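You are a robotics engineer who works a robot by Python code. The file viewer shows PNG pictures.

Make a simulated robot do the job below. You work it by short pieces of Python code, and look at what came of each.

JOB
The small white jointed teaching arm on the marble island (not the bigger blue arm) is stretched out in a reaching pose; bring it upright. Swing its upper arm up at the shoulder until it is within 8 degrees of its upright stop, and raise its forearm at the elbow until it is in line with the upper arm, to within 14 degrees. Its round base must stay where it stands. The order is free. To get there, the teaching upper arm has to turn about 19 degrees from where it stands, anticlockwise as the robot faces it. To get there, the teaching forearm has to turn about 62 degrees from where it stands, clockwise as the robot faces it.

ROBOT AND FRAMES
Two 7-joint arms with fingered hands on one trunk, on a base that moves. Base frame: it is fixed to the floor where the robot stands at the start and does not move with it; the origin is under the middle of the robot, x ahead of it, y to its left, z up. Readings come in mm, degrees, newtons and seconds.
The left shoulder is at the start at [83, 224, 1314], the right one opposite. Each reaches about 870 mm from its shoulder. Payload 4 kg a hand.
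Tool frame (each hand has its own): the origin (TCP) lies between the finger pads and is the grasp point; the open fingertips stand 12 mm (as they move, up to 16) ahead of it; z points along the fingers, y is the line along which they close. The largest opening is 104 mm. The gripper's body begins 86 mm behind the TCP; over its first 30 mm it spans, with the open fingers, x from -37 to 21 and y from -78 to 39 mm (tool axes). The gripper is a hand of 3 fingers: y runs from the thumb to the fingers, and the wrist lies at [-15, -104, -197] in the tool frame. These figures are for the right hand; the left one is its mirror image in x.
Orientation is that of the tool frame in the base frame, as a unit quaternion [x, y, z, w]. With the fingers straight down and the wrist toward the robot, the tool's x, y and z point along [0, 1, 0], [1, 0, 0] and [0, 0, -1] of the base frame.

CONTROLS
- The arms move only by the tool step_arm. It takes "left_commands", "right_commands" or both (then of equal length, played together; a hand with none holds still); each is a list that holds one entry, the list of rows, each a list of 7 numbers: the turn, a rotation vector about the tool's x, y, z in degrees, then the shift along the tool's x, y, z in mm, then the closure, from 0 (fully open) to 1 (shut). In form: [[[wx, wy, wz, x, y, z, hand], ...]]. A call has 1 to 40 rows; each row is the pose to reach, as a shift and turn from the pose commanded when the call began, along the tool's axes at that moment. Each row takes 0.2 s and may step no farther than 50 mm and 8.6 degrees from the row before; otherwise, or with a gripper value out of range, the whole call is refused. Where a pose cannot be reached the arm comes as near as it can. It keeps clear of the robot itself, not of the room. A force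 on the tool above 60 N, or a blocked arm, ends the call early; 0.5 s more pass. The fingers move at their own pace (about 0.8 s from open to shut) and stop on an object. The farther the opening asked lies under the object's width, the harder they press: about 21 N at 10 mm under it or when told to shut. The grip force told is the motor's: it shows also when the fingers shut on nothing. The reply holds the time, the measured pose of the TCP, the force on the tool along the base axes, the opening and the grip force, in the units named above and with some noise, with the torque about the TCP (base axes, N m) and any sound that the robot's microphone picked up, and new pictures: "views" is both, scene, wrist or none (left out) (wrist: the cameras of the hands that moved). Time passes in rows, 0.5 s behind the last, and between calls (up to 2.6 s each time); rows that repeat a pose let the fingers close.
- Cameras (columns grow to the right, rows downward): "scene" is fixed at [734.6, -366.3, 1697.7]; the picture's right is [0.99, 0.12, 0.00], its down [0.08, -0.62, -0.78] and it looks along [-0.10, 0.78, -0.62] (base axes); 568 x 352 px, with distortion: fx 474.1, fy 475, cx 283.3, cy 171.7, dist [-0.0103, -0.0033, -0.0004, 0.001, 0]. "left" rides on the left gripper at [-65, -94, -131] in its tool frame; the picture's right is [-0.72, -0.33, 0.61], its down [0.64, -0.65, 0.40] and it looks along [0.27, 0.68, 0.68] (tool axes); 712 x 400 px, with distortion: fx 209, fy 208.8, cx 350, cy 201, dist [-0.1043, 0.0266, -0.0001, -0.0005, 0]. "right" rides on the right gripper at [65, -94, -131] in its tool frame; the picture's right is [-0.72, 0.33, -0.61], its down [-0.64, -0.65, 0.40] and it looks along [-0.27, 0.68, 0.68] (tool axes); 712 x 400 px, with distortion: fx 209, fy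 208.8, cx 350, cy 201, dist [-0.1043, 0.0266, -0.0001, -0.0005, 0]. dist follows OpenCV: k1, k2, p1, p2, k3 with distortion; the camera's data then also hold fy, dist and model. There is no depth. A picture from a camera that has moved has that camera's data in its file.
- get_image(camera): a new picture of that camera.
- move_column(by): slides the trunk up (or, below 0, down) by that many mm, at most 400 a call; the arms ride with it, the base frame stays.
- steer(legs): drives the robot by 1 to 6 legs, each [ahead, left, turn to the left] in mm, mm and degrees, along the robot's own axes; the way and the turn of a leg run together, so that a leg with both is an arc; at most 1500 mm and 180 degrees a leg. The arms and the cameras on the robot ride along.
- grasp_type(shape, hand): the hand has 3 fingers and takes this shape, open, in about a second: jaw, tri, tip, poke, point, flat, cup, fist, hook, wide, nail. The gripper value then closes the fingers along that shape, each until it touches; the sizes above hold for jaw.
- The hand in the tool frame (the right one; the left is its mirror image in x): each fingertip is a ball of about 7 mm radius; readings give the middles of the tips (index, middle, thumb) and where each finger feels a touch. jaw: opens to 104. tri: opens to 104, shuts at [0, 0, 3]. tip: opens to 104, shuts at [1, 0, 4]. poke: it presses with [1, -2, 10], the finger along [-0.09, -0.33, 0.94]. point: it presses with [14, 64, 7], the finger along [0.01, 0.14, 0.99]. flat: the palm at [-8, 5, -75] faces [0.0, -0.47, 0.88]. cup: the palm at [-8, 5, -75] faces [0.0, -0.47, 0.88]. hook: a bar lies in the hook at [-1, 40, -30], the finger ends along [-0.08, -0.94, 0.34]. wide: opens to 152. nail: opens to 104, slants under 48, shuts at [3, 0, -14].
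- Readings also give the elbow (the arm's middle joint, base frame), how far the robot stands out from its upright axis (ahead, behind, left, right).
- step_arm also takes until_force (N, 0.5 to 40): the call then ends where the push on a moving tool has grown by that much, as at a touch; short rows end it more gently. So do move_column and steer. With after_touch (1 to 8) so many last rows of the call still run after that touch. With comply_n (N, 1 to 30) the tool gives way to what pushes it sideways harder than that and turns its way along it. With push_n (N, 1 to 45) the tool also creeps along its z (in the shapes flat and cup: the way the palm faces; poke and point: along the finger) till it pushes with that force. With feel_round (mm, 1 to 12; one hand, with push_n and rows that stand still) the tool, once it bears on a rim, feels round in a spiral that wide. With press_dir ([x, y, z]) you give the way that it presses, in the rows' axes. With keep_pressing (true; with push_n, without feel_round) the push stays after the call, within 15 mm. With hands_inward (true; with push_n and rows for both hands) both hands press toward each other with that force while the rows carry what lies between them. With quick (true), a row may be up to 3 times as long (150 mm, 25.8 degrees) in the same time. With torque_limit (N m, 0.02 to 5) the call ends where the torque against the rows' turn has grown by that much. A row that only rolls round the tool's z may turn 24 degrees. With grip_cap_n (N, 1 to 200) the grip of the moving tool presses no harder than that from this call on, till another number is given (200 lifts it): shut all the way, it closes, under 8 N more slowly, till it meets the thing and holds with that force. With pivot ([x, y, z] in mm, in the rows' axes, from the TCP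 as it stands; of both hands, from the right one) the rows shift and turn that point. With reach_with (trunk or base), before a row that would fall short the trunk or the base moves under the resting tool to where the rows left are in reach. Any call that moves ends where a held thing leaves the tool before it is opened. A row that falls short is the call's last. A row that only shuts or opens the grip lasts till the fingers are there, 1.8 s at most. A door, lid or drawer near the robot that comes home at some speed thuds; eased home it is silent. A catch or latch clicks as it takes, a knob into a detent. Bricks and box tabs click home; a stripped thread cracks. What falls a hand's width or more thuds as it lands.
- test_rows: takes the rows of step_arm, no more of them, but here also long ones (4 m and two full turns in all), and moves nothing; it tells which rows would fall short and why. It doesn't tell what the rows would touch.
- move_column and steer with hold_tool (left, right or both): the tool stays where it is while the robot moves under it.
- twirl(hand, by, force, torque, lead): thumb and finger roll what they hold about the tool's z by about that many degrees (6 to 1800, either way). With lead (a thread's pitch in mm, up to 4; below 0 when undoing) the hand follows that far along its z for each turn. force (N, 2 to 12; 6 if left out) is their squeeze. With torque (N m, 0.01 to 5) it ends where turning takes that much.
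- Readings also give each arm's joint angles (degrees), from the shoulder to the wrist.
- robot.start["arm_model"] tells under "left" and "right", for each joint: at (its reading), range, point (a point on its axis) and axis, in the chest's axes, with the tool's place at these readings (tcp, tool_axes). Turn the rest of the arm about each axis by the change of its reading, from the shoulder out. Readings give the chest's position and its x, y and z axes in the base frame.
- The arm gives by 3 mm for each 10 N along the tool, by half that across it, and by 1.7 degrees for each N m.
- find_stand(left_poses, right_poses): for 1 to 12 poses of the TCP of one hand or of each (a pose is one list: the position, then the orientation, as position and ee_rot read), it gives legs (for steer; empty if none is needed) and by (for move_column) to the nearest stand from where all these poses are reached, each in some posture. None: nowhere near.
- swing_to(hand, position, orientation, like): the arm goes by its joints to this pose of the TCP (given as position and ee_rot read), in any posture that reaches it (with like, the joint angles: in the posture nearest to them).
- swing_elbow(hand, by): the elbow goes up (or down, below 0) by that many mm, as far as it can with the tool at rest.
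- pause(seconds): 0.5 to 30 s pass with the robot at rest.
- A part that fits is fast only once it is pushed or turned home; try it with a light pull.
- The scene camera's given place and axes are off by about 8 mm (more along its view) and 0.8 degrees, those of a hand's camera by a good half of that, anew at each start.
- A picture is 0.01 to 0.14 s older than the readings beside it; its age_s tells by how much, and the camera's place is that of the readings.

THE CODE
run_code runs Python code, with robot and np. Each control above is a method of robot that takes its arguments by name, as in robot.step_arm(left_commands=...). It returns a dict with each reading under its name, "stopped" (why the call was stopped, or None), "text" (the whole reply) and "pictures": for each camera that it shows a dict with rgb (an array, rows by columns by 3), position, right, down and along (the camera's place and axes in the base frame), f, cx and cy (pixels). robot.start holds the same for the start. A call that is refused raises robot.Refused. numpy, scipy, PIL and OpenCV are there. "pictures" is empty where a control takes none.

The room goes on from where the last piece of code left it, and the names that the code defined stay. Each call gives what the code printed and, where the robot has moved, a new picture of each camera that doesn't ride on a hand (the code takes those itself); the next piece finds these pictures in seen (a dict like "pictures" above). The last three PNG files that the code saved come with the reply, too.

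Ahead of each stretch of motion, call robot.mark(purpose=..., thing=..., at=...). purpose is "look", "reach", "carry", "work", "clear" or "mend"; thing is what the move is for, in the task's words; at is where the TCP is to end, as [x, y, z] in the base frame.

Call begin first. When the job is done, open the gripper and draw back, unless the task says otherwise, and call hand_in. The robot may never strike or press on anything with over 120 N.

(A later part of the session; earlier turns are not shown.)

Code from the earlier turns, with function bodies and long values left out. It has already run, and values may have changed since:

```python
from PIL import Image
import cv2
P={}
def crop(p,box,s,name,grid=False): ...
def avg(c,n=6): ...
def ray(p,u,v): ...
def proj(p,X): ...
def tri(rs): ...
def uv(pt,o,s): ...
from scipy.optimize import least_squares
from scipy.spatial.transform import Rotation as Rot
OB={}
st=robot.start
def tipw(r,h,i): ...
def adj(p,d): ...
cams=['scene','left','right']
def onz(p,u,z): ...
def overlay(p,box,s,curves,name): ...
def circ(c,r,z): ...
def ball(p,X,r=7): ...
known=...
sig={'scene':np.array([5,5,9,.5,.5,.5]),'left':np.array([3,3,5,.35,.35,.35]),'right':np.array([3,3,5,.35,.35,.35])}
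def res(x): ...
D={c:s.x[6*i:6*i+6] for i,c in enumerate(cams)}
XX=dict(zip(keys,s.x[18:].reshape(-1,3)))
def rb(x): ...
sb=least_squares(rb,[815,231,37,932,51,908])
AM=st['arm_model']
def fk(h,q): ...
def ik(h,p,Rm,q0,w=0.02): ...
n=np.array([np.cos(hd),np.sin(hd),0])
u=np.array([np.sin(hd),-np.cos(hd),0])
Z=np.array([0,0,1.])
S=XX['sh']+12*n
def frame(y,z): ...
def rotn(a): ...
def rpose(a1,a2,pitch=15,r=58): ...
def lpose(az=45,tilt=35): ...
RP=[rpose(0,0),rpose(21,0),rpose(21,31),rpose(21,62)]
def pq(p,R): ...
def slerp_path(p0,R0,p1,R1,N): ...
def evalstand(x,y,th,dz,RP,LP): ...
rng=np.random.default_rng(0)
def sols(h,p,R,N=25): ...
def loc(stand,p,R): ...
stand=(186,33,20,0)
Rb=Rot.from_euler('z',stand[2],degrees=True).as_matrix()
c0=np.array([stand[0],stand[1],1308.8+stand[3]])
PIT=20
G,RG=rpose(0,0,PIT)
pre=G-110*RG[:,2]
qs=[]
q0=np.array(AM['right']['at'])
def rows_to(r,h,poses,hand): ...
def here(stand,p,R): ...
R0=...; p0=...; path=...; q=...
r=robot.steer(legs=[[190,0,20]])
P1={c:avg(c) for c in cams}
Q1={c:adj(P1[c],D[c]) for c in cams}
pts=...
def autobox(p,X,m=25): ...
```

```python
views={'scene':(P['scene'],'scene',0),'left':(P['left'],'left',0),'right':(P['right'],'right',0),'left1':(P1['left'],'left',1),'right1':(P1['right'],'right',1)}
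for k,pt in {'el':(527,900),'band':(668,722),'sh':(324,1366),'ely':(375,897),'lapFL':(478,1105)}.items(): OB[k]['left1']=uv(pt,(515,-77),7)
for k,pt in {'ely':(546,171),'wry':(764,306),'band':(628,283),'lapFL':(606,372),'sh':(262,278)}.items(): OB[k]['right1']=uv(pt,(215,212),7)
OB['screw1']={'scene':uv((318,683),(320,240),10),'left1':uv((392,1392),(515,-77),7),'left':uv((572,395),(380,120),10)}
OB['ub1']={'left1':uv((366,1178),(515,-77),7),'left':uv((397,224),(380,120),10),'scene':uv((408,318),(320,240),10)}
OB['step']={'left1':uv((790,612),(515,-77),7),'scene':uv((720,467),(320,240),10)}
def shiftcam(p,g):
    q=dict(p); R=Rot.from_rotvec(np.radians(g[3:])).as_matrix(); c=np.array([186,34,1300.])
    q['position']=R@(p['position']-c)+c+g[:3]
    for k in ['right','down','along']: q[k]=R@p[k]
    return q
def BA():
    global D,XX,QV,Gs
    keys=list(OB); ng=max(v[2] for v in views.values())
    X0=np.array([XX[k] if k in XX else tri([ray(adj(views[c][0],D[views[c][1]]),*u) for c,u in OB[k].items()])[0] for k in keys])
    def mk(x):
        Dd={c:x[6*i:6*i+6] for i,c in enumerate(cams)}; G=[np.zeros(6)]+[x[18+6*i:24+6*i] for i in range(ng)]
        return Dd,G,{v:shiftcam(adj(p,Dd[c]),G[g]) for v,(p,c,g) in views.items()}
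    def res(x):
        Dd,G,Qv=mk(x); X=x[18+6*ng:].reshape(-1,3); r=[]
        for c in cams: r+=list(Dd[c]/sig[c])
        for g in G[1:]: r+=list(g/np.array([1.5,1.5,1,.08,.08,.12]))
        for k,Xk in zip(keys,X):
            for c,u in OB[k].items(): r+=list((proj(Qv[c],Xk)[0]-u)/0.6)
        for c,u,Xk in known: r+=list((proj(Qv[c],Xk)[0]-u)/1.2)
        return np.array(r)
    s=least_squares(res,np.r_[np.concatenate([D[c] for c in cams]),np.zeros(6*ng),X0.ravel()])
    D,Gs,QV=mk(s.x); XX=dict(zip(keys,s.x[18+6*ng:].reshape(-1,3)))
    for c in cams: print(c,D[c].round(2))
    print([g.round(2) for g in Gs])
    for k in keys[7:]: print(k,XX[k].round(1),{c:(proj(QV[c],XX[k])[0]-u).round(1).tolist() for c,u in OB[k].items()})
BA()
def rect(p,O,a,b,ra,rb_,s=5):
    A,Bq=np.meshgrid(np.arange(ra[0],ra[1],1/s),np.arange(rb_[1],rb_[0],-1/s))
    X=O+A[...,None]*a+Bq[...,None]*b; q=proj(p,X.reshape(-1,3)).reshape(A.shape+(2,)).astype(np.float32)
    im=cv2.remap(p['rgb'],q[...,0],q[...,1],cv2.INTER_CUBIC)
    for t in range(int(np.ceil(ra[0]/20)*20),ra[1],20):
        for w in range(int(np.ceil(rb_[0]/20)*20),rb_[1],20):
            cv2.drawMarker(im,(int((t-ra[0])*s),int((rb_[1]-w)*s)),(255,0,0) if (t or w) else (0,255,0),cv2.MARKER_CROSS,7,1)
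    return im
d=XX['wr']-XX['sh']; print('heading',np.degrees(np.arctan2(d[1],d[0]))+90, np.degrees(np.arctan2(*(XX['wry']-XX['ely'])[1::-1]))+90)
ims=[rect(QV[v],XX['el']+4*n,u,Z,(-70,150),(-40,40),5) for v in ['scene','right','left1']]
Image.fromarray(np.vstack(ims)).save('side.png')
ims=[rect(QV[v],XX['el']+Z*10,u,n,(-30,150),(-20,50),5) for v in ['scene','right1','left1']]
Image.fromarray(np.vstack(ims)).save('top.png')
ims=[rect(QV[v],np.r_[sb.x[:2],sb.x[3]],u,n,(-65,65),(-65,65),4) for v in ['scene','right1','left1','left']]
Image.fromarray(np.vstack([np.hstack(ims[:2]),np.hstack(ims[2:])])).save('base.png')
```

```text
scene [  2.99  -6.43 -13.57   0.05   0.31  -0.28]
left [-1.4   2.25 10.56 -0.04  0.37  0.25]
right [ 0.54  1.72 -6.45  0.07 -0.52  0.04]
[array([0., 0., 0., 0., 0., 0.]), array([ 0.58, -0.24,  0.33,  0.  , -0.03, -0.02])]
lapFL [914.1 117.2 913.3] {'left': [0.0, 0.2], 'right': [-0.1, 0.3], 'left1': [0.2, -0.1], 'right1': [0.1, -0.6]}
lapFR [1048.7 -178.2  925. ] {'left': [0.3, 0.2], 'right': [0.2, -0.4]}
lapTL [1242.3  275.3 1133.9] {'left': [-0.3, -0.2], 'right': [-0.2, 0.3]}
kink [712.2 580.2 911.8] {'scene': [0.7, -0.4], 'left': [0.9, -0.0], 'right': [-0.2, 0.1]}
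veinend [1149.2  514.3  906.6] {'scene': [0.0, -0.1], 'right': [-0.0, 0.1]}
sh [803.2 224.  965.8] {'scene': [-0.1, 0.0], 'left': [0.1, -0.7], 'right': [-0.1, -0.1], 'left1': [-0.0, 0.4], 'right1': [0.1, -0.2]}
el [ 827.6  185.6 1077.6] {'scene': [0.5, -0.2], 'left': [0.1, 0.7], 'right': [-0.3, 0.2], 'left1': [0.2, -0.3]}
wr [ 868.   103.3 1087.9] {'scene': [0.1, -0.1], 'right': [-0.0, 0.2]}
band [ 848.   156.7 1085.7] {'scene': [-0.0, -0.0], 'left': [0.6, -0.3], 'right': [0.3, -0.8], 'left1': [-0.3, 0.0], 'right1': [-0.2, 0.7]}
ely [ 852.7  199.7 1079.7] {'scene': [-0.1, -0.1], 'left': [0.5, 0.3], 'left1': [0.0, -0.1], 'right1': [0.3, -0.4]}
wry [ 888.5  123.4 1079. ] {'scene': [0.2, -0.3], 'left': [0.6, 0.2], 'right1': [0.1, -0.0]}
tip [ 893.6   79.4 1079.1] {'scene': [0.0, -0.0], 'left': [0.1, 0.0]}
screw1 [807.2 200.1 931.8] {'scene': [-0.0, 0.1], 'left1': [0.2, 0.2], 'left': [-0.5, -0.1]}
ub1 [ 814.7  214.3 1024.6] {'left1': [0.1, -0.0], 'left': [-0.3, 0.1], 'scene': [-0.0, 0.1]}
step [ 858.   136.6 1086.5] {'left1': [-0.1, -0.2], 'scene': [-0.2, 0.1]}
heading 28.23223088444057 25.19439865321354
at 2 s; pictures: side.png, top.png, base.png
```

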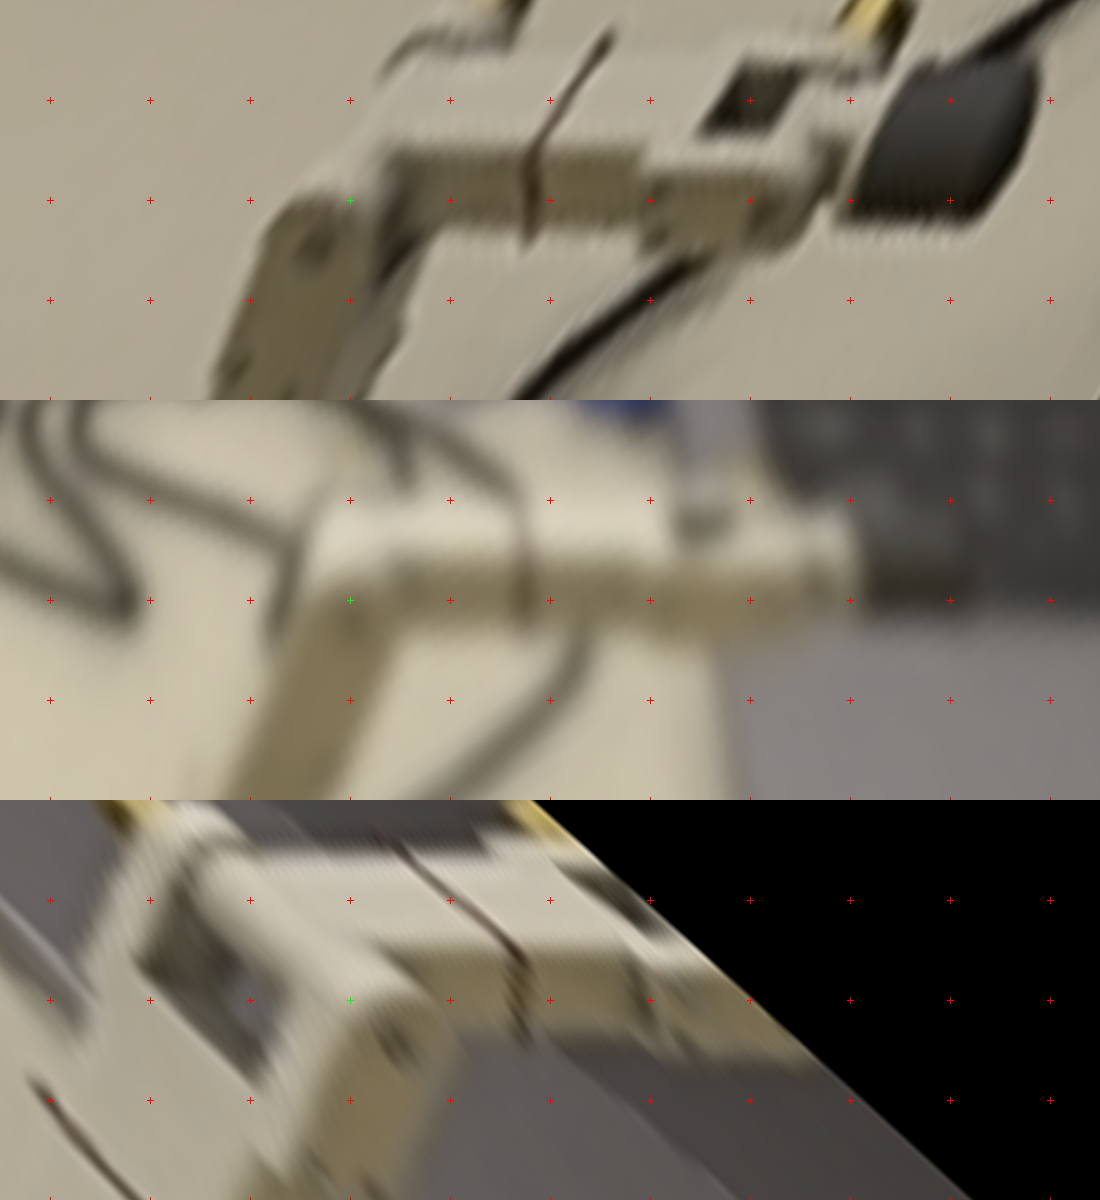

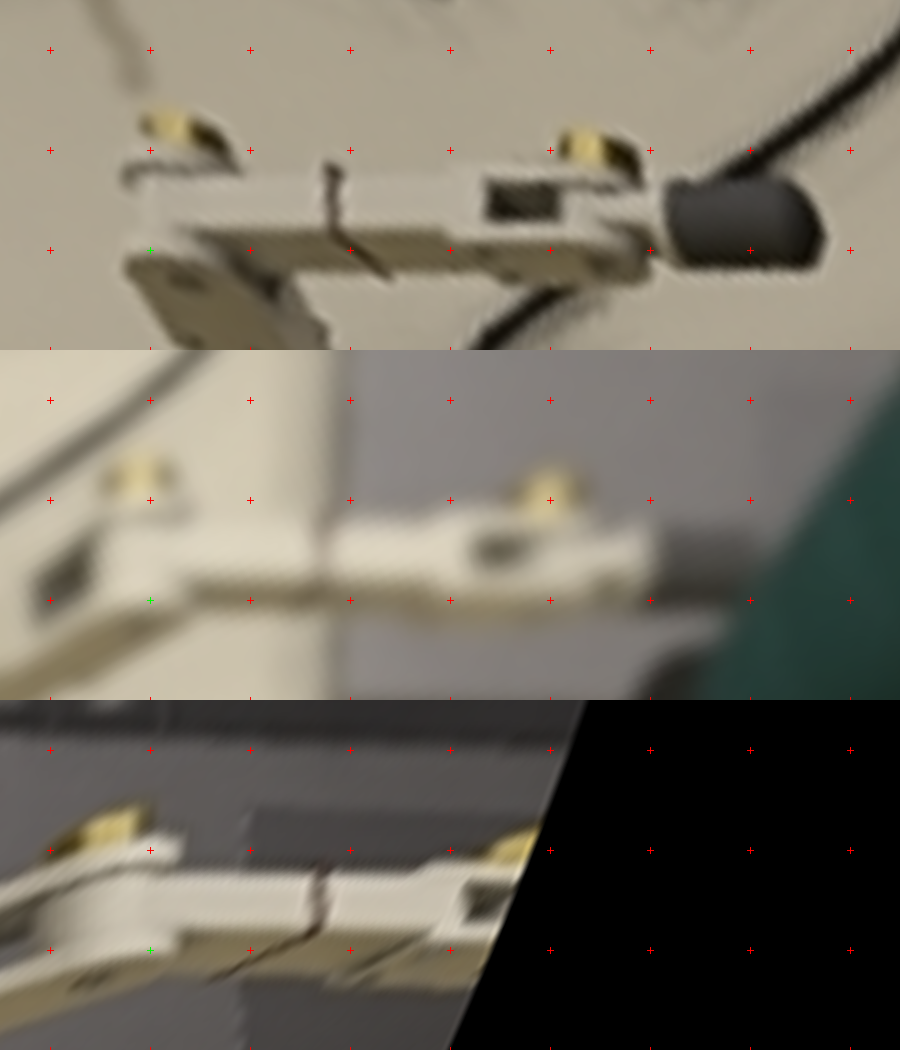

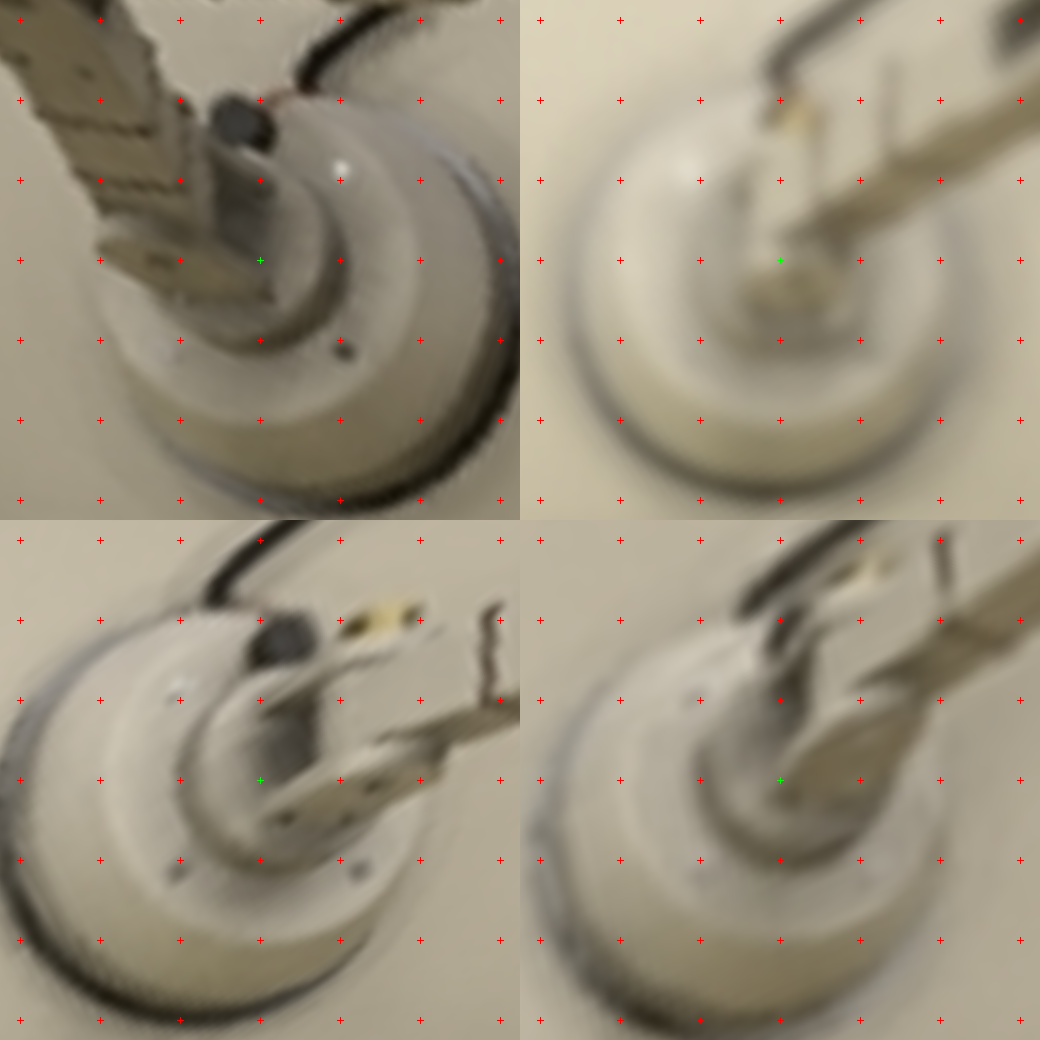

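```python
E=XX['el']+11.5*n
S=XX['sh']+n*((E-XX['sh'])@n)
W=E+82*u
Bc=np.array([817.5,230.,930.5])
print(S,E,np.degrees(np.arctan2((E-S)@u,(E-S)[2])))
RG_=47
G,RG=rpose(0,0,PIT,RG_); pre=G-110*RG[:,2]
stand=(185.5,34.5,19.8,0)
q,e=ik('right',*loc(stand,pre,RG),np.array([15,42,-40,120,-55,-38,70.]),w=0.1); print(q.round(0),e)
robot.mark(purpose="reach",thing="teaching arm's forearm",at=pre.round(0).tolist())
r=robot.swing_to(hand='right',position=pre.tolist(),orientation=Rot.from_matrix(RG).as_quat().tolist(),like=q.tolist())
print(r['text'])
P2={c:avg(c,4) for c in ['right']}
pts=[([XX[k]],(255,0,0)) for k in ['sh','el','band','tip','ely','wry']]+[([G],(0,255,0)),(circ(Bc,40,Bc[2]),(0,255,0))]
overlay(adj(P2['right'],D['right']),(0,0,712,400),2,pts,'r.png')
```

```text
[816.87283627 231.14282154 965.75788478] [ 837.7917689   190.95792584 1077.56142666] 22.058200923020916
[  6.  37. -35. 121. -69. -39.  93.] 0.32200766225815686
Traceback (most recent call last):
  File "code14", line 12, in <module>
    r=robot.swing_to(hand='right',position=pre.tolist(),orientation=Rot.from_matrix(RG).as_quat().tolist(),like=q.tolist())
Refused: it found no way there; nothing moved
at 2 s; pictures: scene
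```

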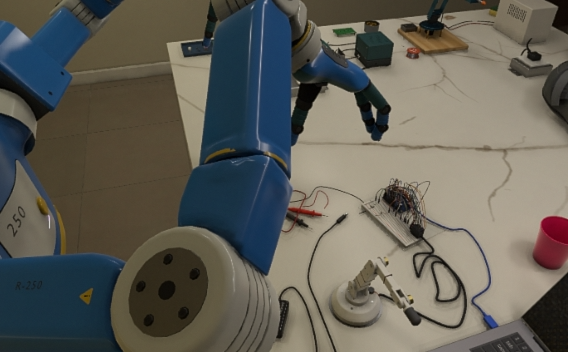

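```python
Rb=Rot.from_euler('z',stand[2],degrees=True).as_matrix(); c0=np.array([189.2,35.9,1309.])
qr=np.array([95.7,50.6,-52.7,100.8,-106.5,99.6,-113.5])
def swingdev(q1):
    ps=np.array([Rb@fk('right',qr+(q1-qr)*t)[0]+c0 for t in np.linspace(0,1,21)])
    a,b=ps[0],ps[-1]; t=np.clip((ps-a)@(b-a)/((b-a)@(b-a)),0,1)
    return np.linalg.norm(ps-(a+t[:,None]*(b-a)),axis=1).max().round(0),(min(a[2],b[2])-ps[:,2].min()).round(0),((ps-S)@n).max().round(0)
for back,upz in [(110,0),(150,0),(130,50)]:
  for roll in [0,25,50,75]:
    for seed in ([6,37,-35,121,-69,-39,93-roll],[40,60,-60,121,-50,-55,70-roll]):
        p=G-back*RG[:,2]+upz*Z; R=rotn(roll)@RG
        q,e=ik('right',*loc(stand,p,R),np.array(seed,float),w=0.1)
        print(back,upz,roll,q.round(0),round(e,1),swingdev(q))
```

```text
110 0 0 [  6.  37. -35. 121. -69. -39.  93.] 0.0 (np.float64(174.0), np.float64(0.0), np.float64(-67.0))
110 0 0 [ 25.  54. -58. 122. -64. -62. 105.] 0.3 (np.float64(159.0), np.float64(0.0), np.float64(-59.0))
110 0 25 [  7.  41. -35. 123. -65. -34.  69.] 0.0 (np.float64(170.0), np.float64(0.0), np.float64(-73.0))
110 0 25 [ 26.  57. -58. 124. -63. -55.  83.] 0.3 (np.float64(155.0), np.float64(0.0), np.float64(-65.0))
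110 0 50 [ 11.  46. -38. 124. -55. -32.  41.] 0.2 (np.float64(168.0), np.float64(0.0), np.float64(-79.0))
110 0 50 [ 26.  58. -57. 125. -58. -47.  56.] 0.3 (np.float64(155.0), np.float64(0.0), np.float64(-74.0))
110 0 75 [ 16.  52. -43. 126. -42. -35.  12.] 0.3 (np.float64(171.0), np.float64(0.0), np.float64(-82.0))
110 0 75 [ 27.  59. -55. 127. -47. -43.  24.] 0.2 (np.float64(162.0), np.float64(0.0), np.float64(-80.0))
150 0 0 [  1.  40. -35. 129. -68. -41.  90.] 0.1 (np.float64(178.0), np.float64(0.0), np.float64(-93.0))
150 0 0 [ 22.  57. -59. 130. -65. -65. 103.] 0.2 (np.float64(161.0), np.float64(0.0), np.float64(-87.0))
150 0 25 [  3.  44. -35. 130. -63. -36.  66.] 0.1 (np.float64(173.0), np.float64(0.0), np.float64(-94.0))
150 0 25 [ 23.  61. -58. 131. -63. -58.  80.] 0.3 (np.float64(157.0), np.float64(0.0), np.float64(-89.0))
150 0 50 [  7.  50. -38. 132. -54. -35.  39.] 0.2 (np.float64(171.0), np.float64(0.0), np.float64(-96.0))
150 0 50 [ 23.  63. -57. 133. -57. -51.  54.] 0.3 (np.float64(157.0), np.float64(0.0), np.float64(-93.0))
150 0 75 [ 12.  55. -42. 134. -42. -38.  10.] 0.3 (np.float64(174.0), np.float64(0.0), np.float64(-97.0))
150 0 75 [ 24.  64. -56. 135. -47. -47.  23.] 0.2 (np.float64(165.0), np.float64(0.0), np.float64(-96.0))
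130 50 0 [  9.  42. -34. 132. -56. -45.  82.] 0.2 (np.float64(179.0), np.float64(0.0), np.float64(-95.0))
130 50 0 [ 25.  58. -53. 132. -56. -63.  97.] 0.2 (np.float64(160.0), np.float64(0.0), np.float64(-89.0))
130 50 25 [ 11.  47. -35. 133. -51. -41.  59.] 0.3 (np.float64(173.0), np.float64(0.0), np.float64(-96.0))
130 50 25 [ 26.  61. -53. 133. -53. -56.  74.] 0.2 (np.float64(157.0), np.float64(0.0), np.float64(-94.0))
130 50 50 [ 15.  53. -38. 134. -42. -40.  34.] 0.3 (np.float64(171.0), np.float64(0.0), np.float64(-97.0))
130 50 50 [ 27.  63. -52. 135. -46. -50.  48.] 0.2 (np.float64(159.0), np.float64(0.0), np.float64(-96.0))
130 50 75 [ 21.  58. -42. 136. -31. -42.   7.] 0.4 (np.float64(175.0), np.float64(0.0), np.float64(-97.0))
130 50 75 [ 30.  65. -53. 136. -35. -47.  19.] 0.2 (np.float64(166.0), np.float64(0.0), np.float64(-97.0))
at 2 s; pictures: none, as the robot has not moved
```

```python
r=None
for back,upz,roll in [(120,0,0),(130,50,0),(130,50,25),(130,50,50),(150,100,50)]:
    p=G-back*RG[:,2]+upz*Z; R=rotn(roll)@RG
    q,e=ik('right',*loc(stand,p,R),np.array([40,60,-60,121,-50,-55,70-roll],float),w=0.1)
    robot.mark(purpose="reach",thing="teaching arm's forearm",at=p.round(0).tolist())
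    try:
        r=robot.swing_to(hand='right',position=p.tolist(),orientation=Rot.from_matrix(R).as_quat().tolist(),like=q.tolist())
        print(back,upz,roll,p.round(0),q.round(0)); print(r['text']); break
    except robot.Refused as ex: print(back,upz,roll,ex)
if r:
    P2={c:avg(c,4) for c in ['right']}
    pts=[([XX[k]],(255,0,0)) for k in ['sh','el','band','tip','ely','wry']]+[([G],(0,255,0)),(circ(Bc,40,Bc[2]),(0,255,0))]
    overlay(adj(P2['right'],D['right']),(0,0,712,400),2,pts,'r.png')
```

```text
120 0 0 it found no way there; nothing moved
130 50 0 it found no way there; nothing moved
130 50 25 [ 751.   93. 1172.] [ 26.  61. -53. 133. -53. -56.  74.]
clock: 7.1
left_position: [527.2, 539.9, 1318.4]
left_ee_rot: [0.575, 0.818, -0.001, -0.001]
left_wrist_force: [-0.6, -0.3, -0.3]
left_ft_torque: [-0.02, 0.0, 0.02]
left_gripper_width: 103.9
left_grip_force: 0.1
left_shape: jaw
left_fingertips: [[-5.3, 58.8, 2.9], [10.9, 58.3, 4.5], [-0.1, -59.4, 1.9]]
left_joint angles: [37.0, 86.9, 2.0, 114.5, 84.3, -93.4, 34.4]
left_elbow: [167.1, 591.8, 1336.6]
right_position: [749.6, 92.8, 1171.6]
right_ee_rot: [0.308, 0.748, 0.388, 0.442]
right_wrist_force: [-0.1, -0.4, 0.9]
right_ft_torque: [0.0, 0.0, -0.04]
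right_gripper_width: 103.6
right_grip_force: 0.0
right_shape: jaw
right_fingertips: [[5.3, 57.9, 2.9], [-11.9, 59.2, 4.4], [-0.1, -59.4, 1.9]]
right_joint angles: [37.7, 66.6, -67.0, 134.7, -53.9, -64.8, 81.7]
right_elbow: [570.2, -348.8, 1216.1]
trunk travel left (down, up): [-725.0, 215.0]
robot x, y, heading: [185.5, 34.4, 19.8]
stands out: [585.0, 334.0, 604.0, 553.0]
chest position: [187.9, 33.5, 1310.7]
chest axes: [[0.9403, 0.3403, -0.002], [-0.3403, 0.9403, -0.0006], [0.0017, 0.0013, 1.0]]
at 7 s; pictures: scene, r.png
```

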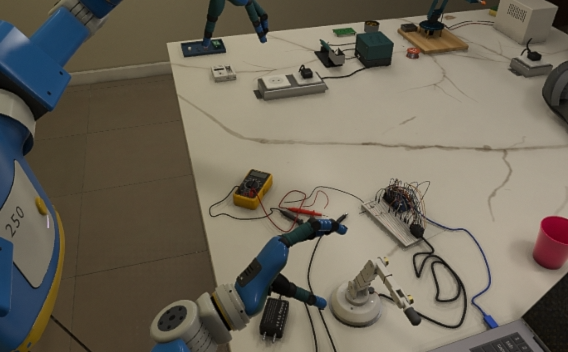

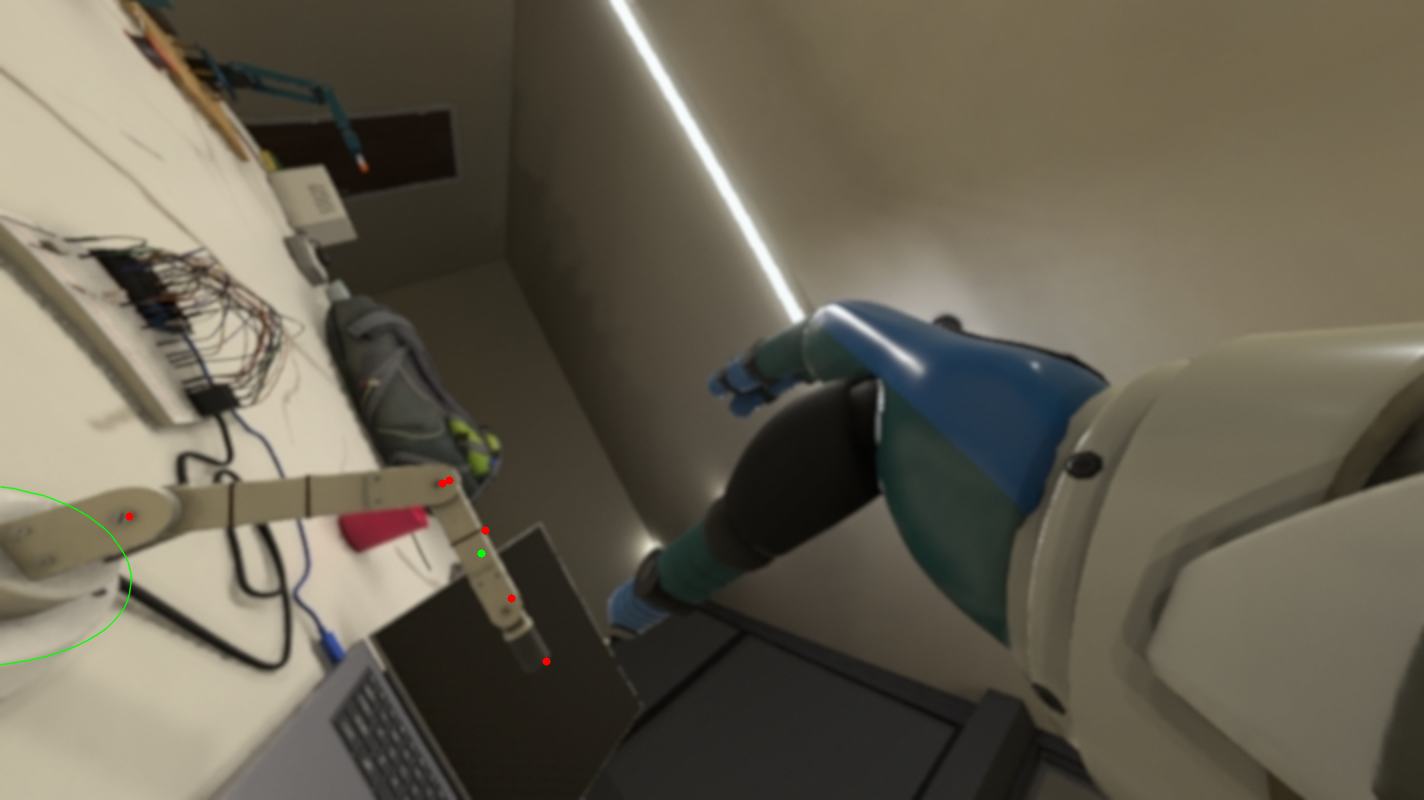

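```python
rR=r
Q2=adj(P2['right'],D['right'])
Image.fromarray(rect(Q2,XX['el'],u,Z,(-90,150),(-160,40),5)).save('side.png')
crop(P2['right'],(0,215,300,350),5,'r.png')
```

```text
at 7 s; pictures: side.png, r.png
```

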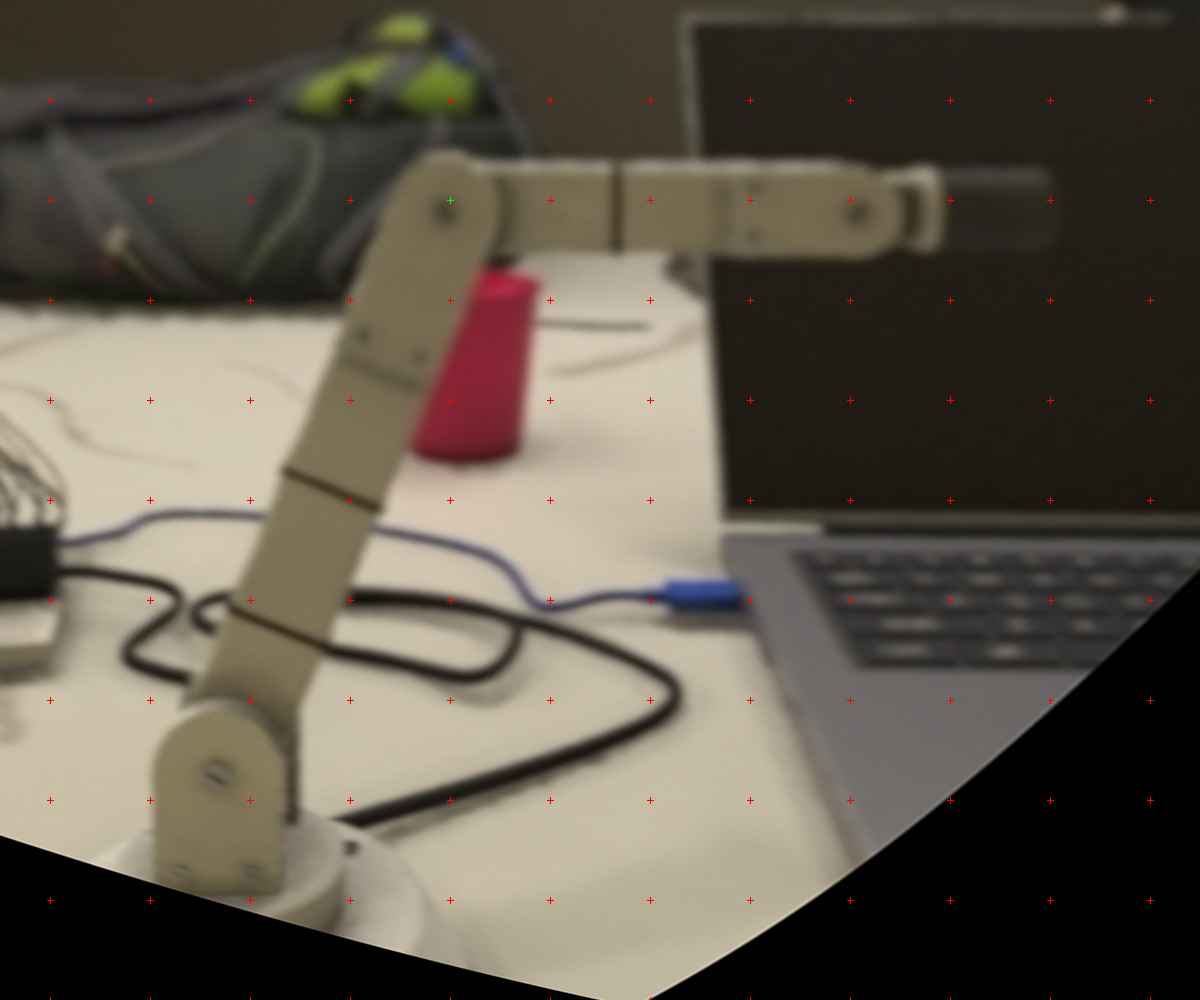

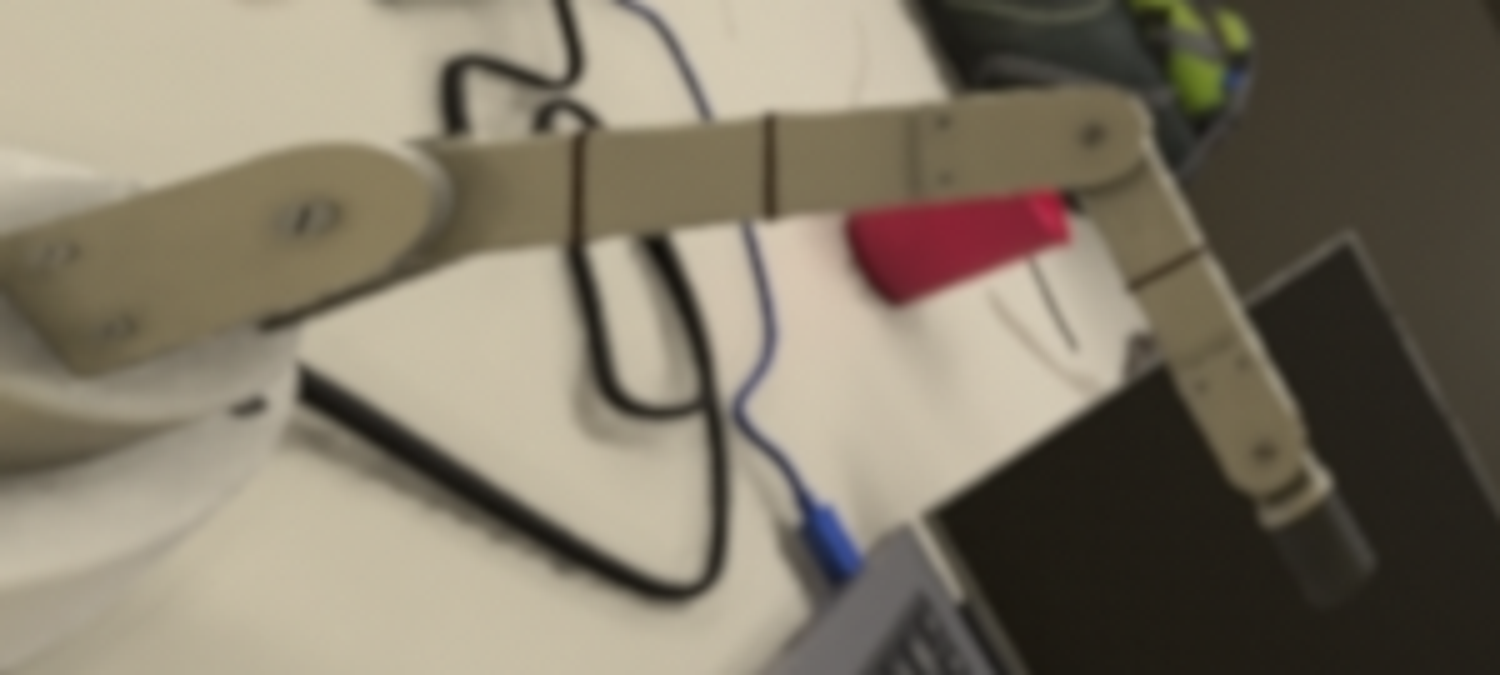

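```python
E=E-1*u-1.8*Z; S=S-1*u-1*Z; W=E+82*u
G,RG=rpose(0,0,PIT,RG_)
press=Bc-32*n
robot.mark(purpose="reach",thing="teaching arm's round base",at=(press+[0,0,10]).round(0).tolist())
r=robot.grasp_type(shape='poke',hand='left')
print(r['text'])
pl=avg('left',3); ps=avg('scene',3)
crop(pl,(0,0,712,400),2,'l.png'); crop(ps,(150,0,330,110),6,'s.png')
```

```text
clock: 8.7
left_position: [527.1, 539.8, 1318.5]
left_ee_rot: [0.575, 0.818, -0.001, -0.001]
left_wrist_force: [-0.4, -0.2, 0.2]
left_ft_torque: [0.04, -0.01, 0.0]
left_gripper_width: 0.0
left_grip_force: 0.0
left_shape: poke
left_fingertips: [[-2.4, 4.1, 4.0], [8.7, -3.7, -41.8], [-12.9, 2.2, -39.0]]
left_joint angles: [36.9, 86.9, 2.0, 114.5, 84.3, -93.4, 34.4]
left_elbow: [167.1, 591.8, 1336.6]
right_position: [749.4, 92.9, 1171.7]
right_ee_rot: [0.308, 0.748, 0.388, 0.442]
right_wrist_force: [0.1, -1.0, -0.8]
right_ft_torque: [0.02, 0.0, 0.0]
right_gripper_width: 103.6
right_grip_force: 0.1
right_shape: jaw
right_fingertips: [[5.3, 57.9, 2.9], [-11.9, 59.2, 4.4], [-0.1, -59.4, 1.9]]
right_joint angles: [37.7, 66.6, -67.0, 134.7, -53.9, -64.8, 81.7]
right_elbow: [570.2, -348.8, 1216.1]
trunk travel left (down, up): [-725.0, 215.0]
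robot x, y, heading: [185.5, 34.4, 19.8]
stands out: [585.0, 334.0, 604.0, 553.0]
chest position: [187.8, 33.5, 1310.7]
chest axes: [[0.9403, 0.3403, -0.0019], [-0.3403, 0.9403, -0.0006], [0.0016, 0.0012, 1.0]]
at 9 s; pictures: scene, l.png, s.png
```

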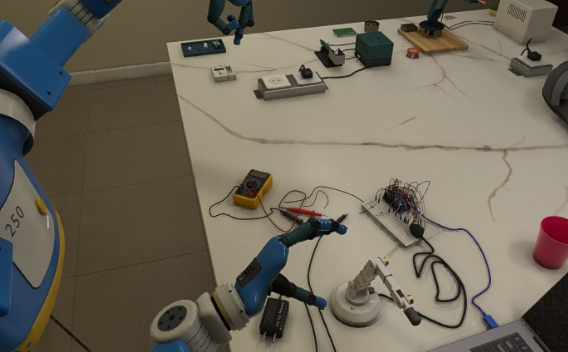

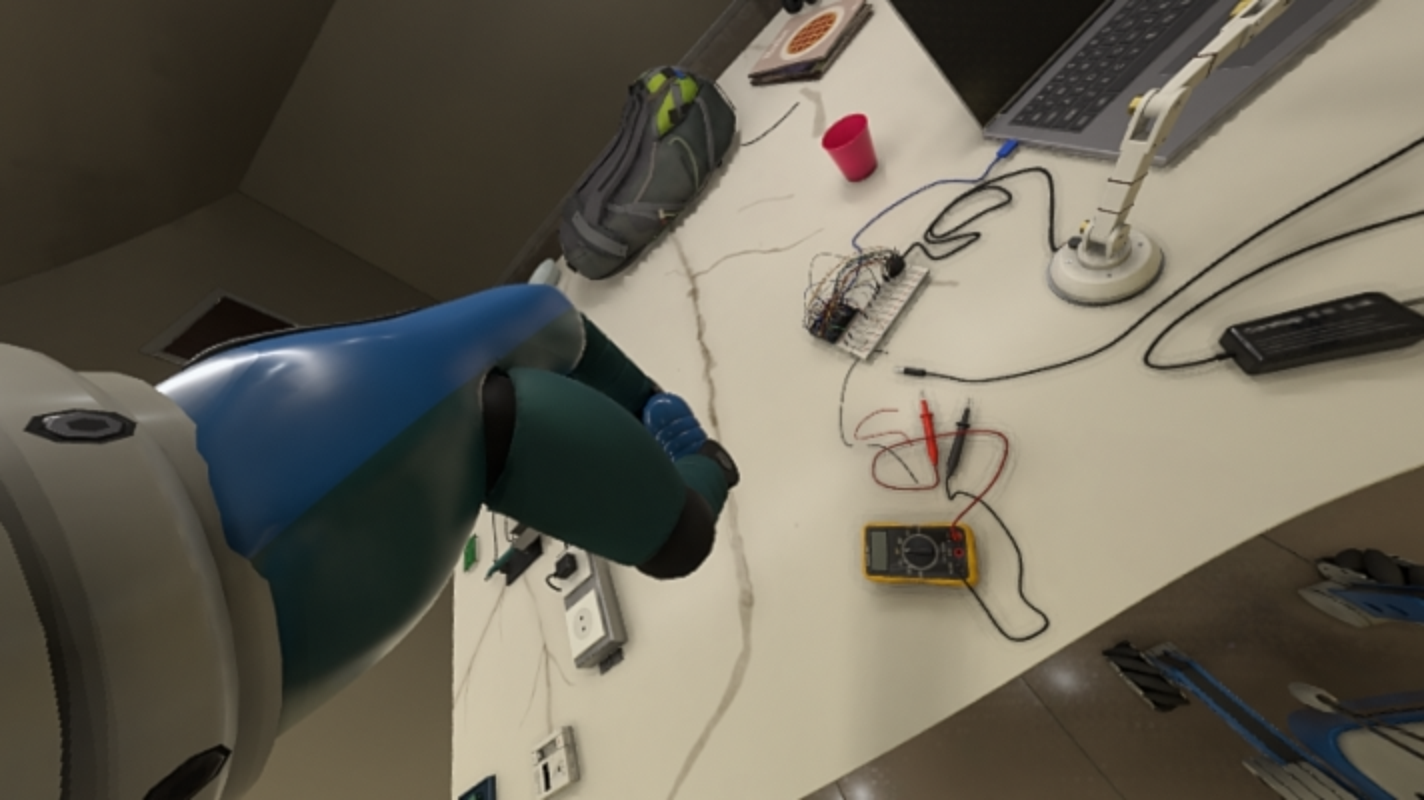

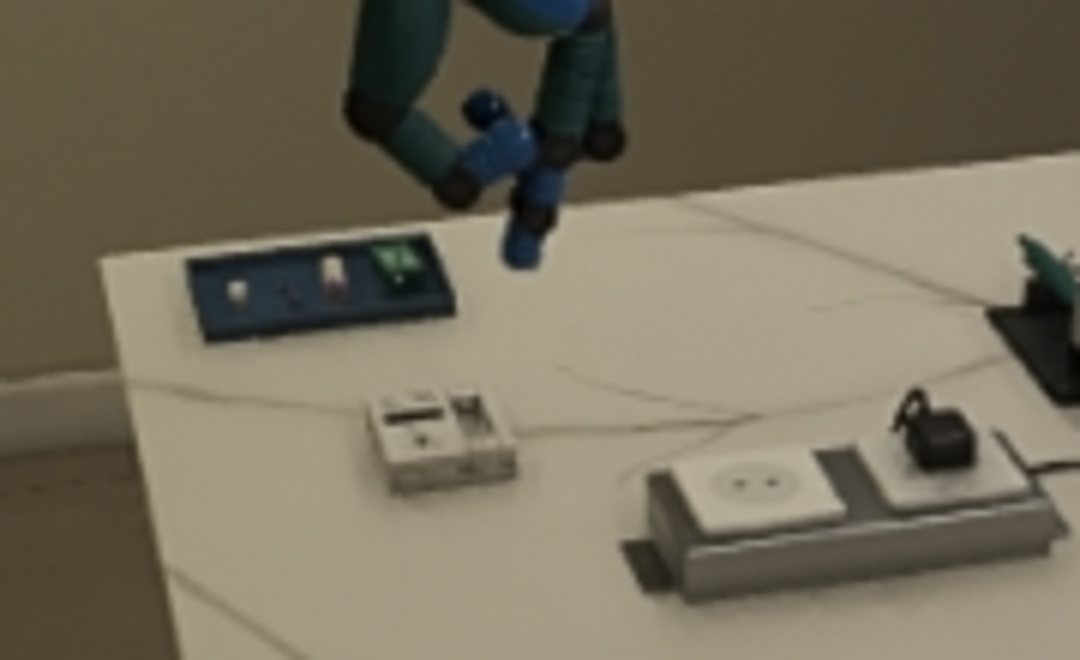

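```python
def lpose2(az=45,tilt=40,phi=20,rad=32):
    yh=n*np.cos(np.radians(az))+u*np.sin(np.radians(az)); t=np.radians(tilt)
    R=frame(yh*np.cos(t)+Z*np.sin(t),yh*np.sin(t)-Z*np.cos(t))
    c=Bc-rad*(n*np.cos(np.radians(phi))+u*np.sin(np.radians(phi)))+7*Z
    return c-R@np.array([-2.4,4.1,4.0]),R
def cur(r,h): return np.array(r[h+'_position'],float),Rot.from_quat(r[h+'_ee_rot']).as_matrix()
def ease(N): 
    t=np.arange(1,N+1)/N; return 0.7*(3*t**2-2*t**3)+0.3*t
def bez(p0,R0,pm,p1,R1,N):
    rv=Rot.from_matrix(R1@R0.T).as_rotvec()
    return [((1-s)**2*p0+2*s*(1-s)*pm+s*s*p1,Rot.from_rotvec(rv*s).as_matrix()@R0) for s in ease(N)]
PL,RL=lpose2()
N=18
p0,R0=cur(r,'left'); p1=PL+18*Z
lp=bez(p0,R0,(p0+p1)/2+np.array([20,-30,30]),p1,RL,N)
p0,R0=cur(r,'right'); p1=G-42*RG[:,2]
rp=bez(p0,R0,G-90*RG[:,2]+10*Z,p1,RG,N)
Lr=rows_to(r,'left',lp,0); Rr=rows_to(r,'right',rp,np.linspace(0.02,0.42,N))
t=robot.test_rows(left_commands=[Lr],right_commands=[Rr]); print(t['text'])
if 'short' not in t['text']:
    robot.mark(purpose="reach",thing="teaching arm's round base (left) and forearm (right)",at=(PL+18*Z).round(0).tolist())
    r=robot.step_arm(left_commands=[Lr],right_commands=[Rr]); print(r['text'])
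    P3={c:avg(c,4) for c in cams}; Q3={c:adj(P3[c],D[c]) for c in cams}
    tl=tipw(r,'left',0); print('left tip rel base u,n,z',(tl-Bc)@u,(tl-Bc)@n,(tl-Bc)[2])
    cv_=[(circ(Bc,40,Bc[2]),(0,255,0)),(circ(Bc,22,Bc[2]),(0,255,0)),([np.r_[tl[:2],Bc[2]]],(255,0,0))]
    overlay(Q3['left'],(280,130,520,330),5,cv_+[(ball(Q3['left'],tl),(255,255,0))],'l.png')
    overlay(Q3['scene'],(280,230,440,350),8,cv_+[(ball(Q3['scene'],tl),(255,255,0))]+[(ball(Q3['scene'],tipw(r,'right',i)),(255,255,0)) for i in range(3)],'s.png')
    Image.fromarray(rect(Q3['right'],E-11.5*n,u,Z,(-90,150),(-160,40),5)).save('side.png')
```

```text
every row is in reach
left fingertips at the last pose, as now bent (base frame): [[786.0, 226.0, 959.0], [755.0, 247.0, 989.0], [755.0, 225.0, 989.0]]
right fingertips at the last pose, as now bent (base frame): [[843.0, 147.0, 1144.0], [852.0, 133.0, 1144.0], [809.0, 123.0, 1034.0]]
clock: 13.6
left_position: [783.6, 227.6, 959.2]
left_ee_rot: [0.757, 0.558, 0.202, 0.276]
left_wrist_force: [0.2, 0.3, -0.2]
left_ft_torque: [0.04, 0.01, -0.01]
left_gripper_width: 0.0
left_grip_force: 0.0
left_shape: poke
left_fingertips: [[-2.0, 0.0, 3.1], [9.2, -4.1, -47.0], [-6.2, -3.3, -41.2]]
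left_joint angles: [25.6, 27.1, -43.3, 92.9, 5.2, -17.9, 32.9]
left_elbow: [293.8, 431.1, 1055.9]
right_position: [825.8, 130.9, 1090.6]
right_ee_rot: [0.425, 0.701, 0.489, 0.298]
right_wrist_force: [-1.0, 0.3, -1.0]
right_ft_torque: [0.0, 0.02, -0.03]
right_gripper_width: 61.3
right_grip_force: 0.0
right_shape: jaw
right_fingertips: [[5.8, 37.4, 4.2], [-10.9, 37.0, 4.0], [0.0, -37.7, 3.9]]
right_joint angles: [35.3, 50.4, -65.3, 108.9, -63.4, -62.1, 113.4]
right_elbow: [574.5, -291.2, 1146.8]
left joints allow a turn about the tool's z of: [310.0, -40.0]
right joints allow a turn about the tool's z of: [160.0, -150.0]
trunk travel left (down, up): [-725.0, 215.0]
robot x, y, heading: [185.5, 34.4, 19.8]
stands out: [663.0, 334.0, 419.0, 506.0]
chest position: [189.5, 31.9, 1309.3]
chest axes: [[0.9403, 0.3403, -0.0023], [-0.3403, 0.9403, 0.0004], [0.0023, 0.0004, 1.0]]
left tip rel base u,n,z -10.698388964934976 -31.17555155230872 26.32863700864698
at 14 s; pictures: scene, l.png, s.png, side.png
```

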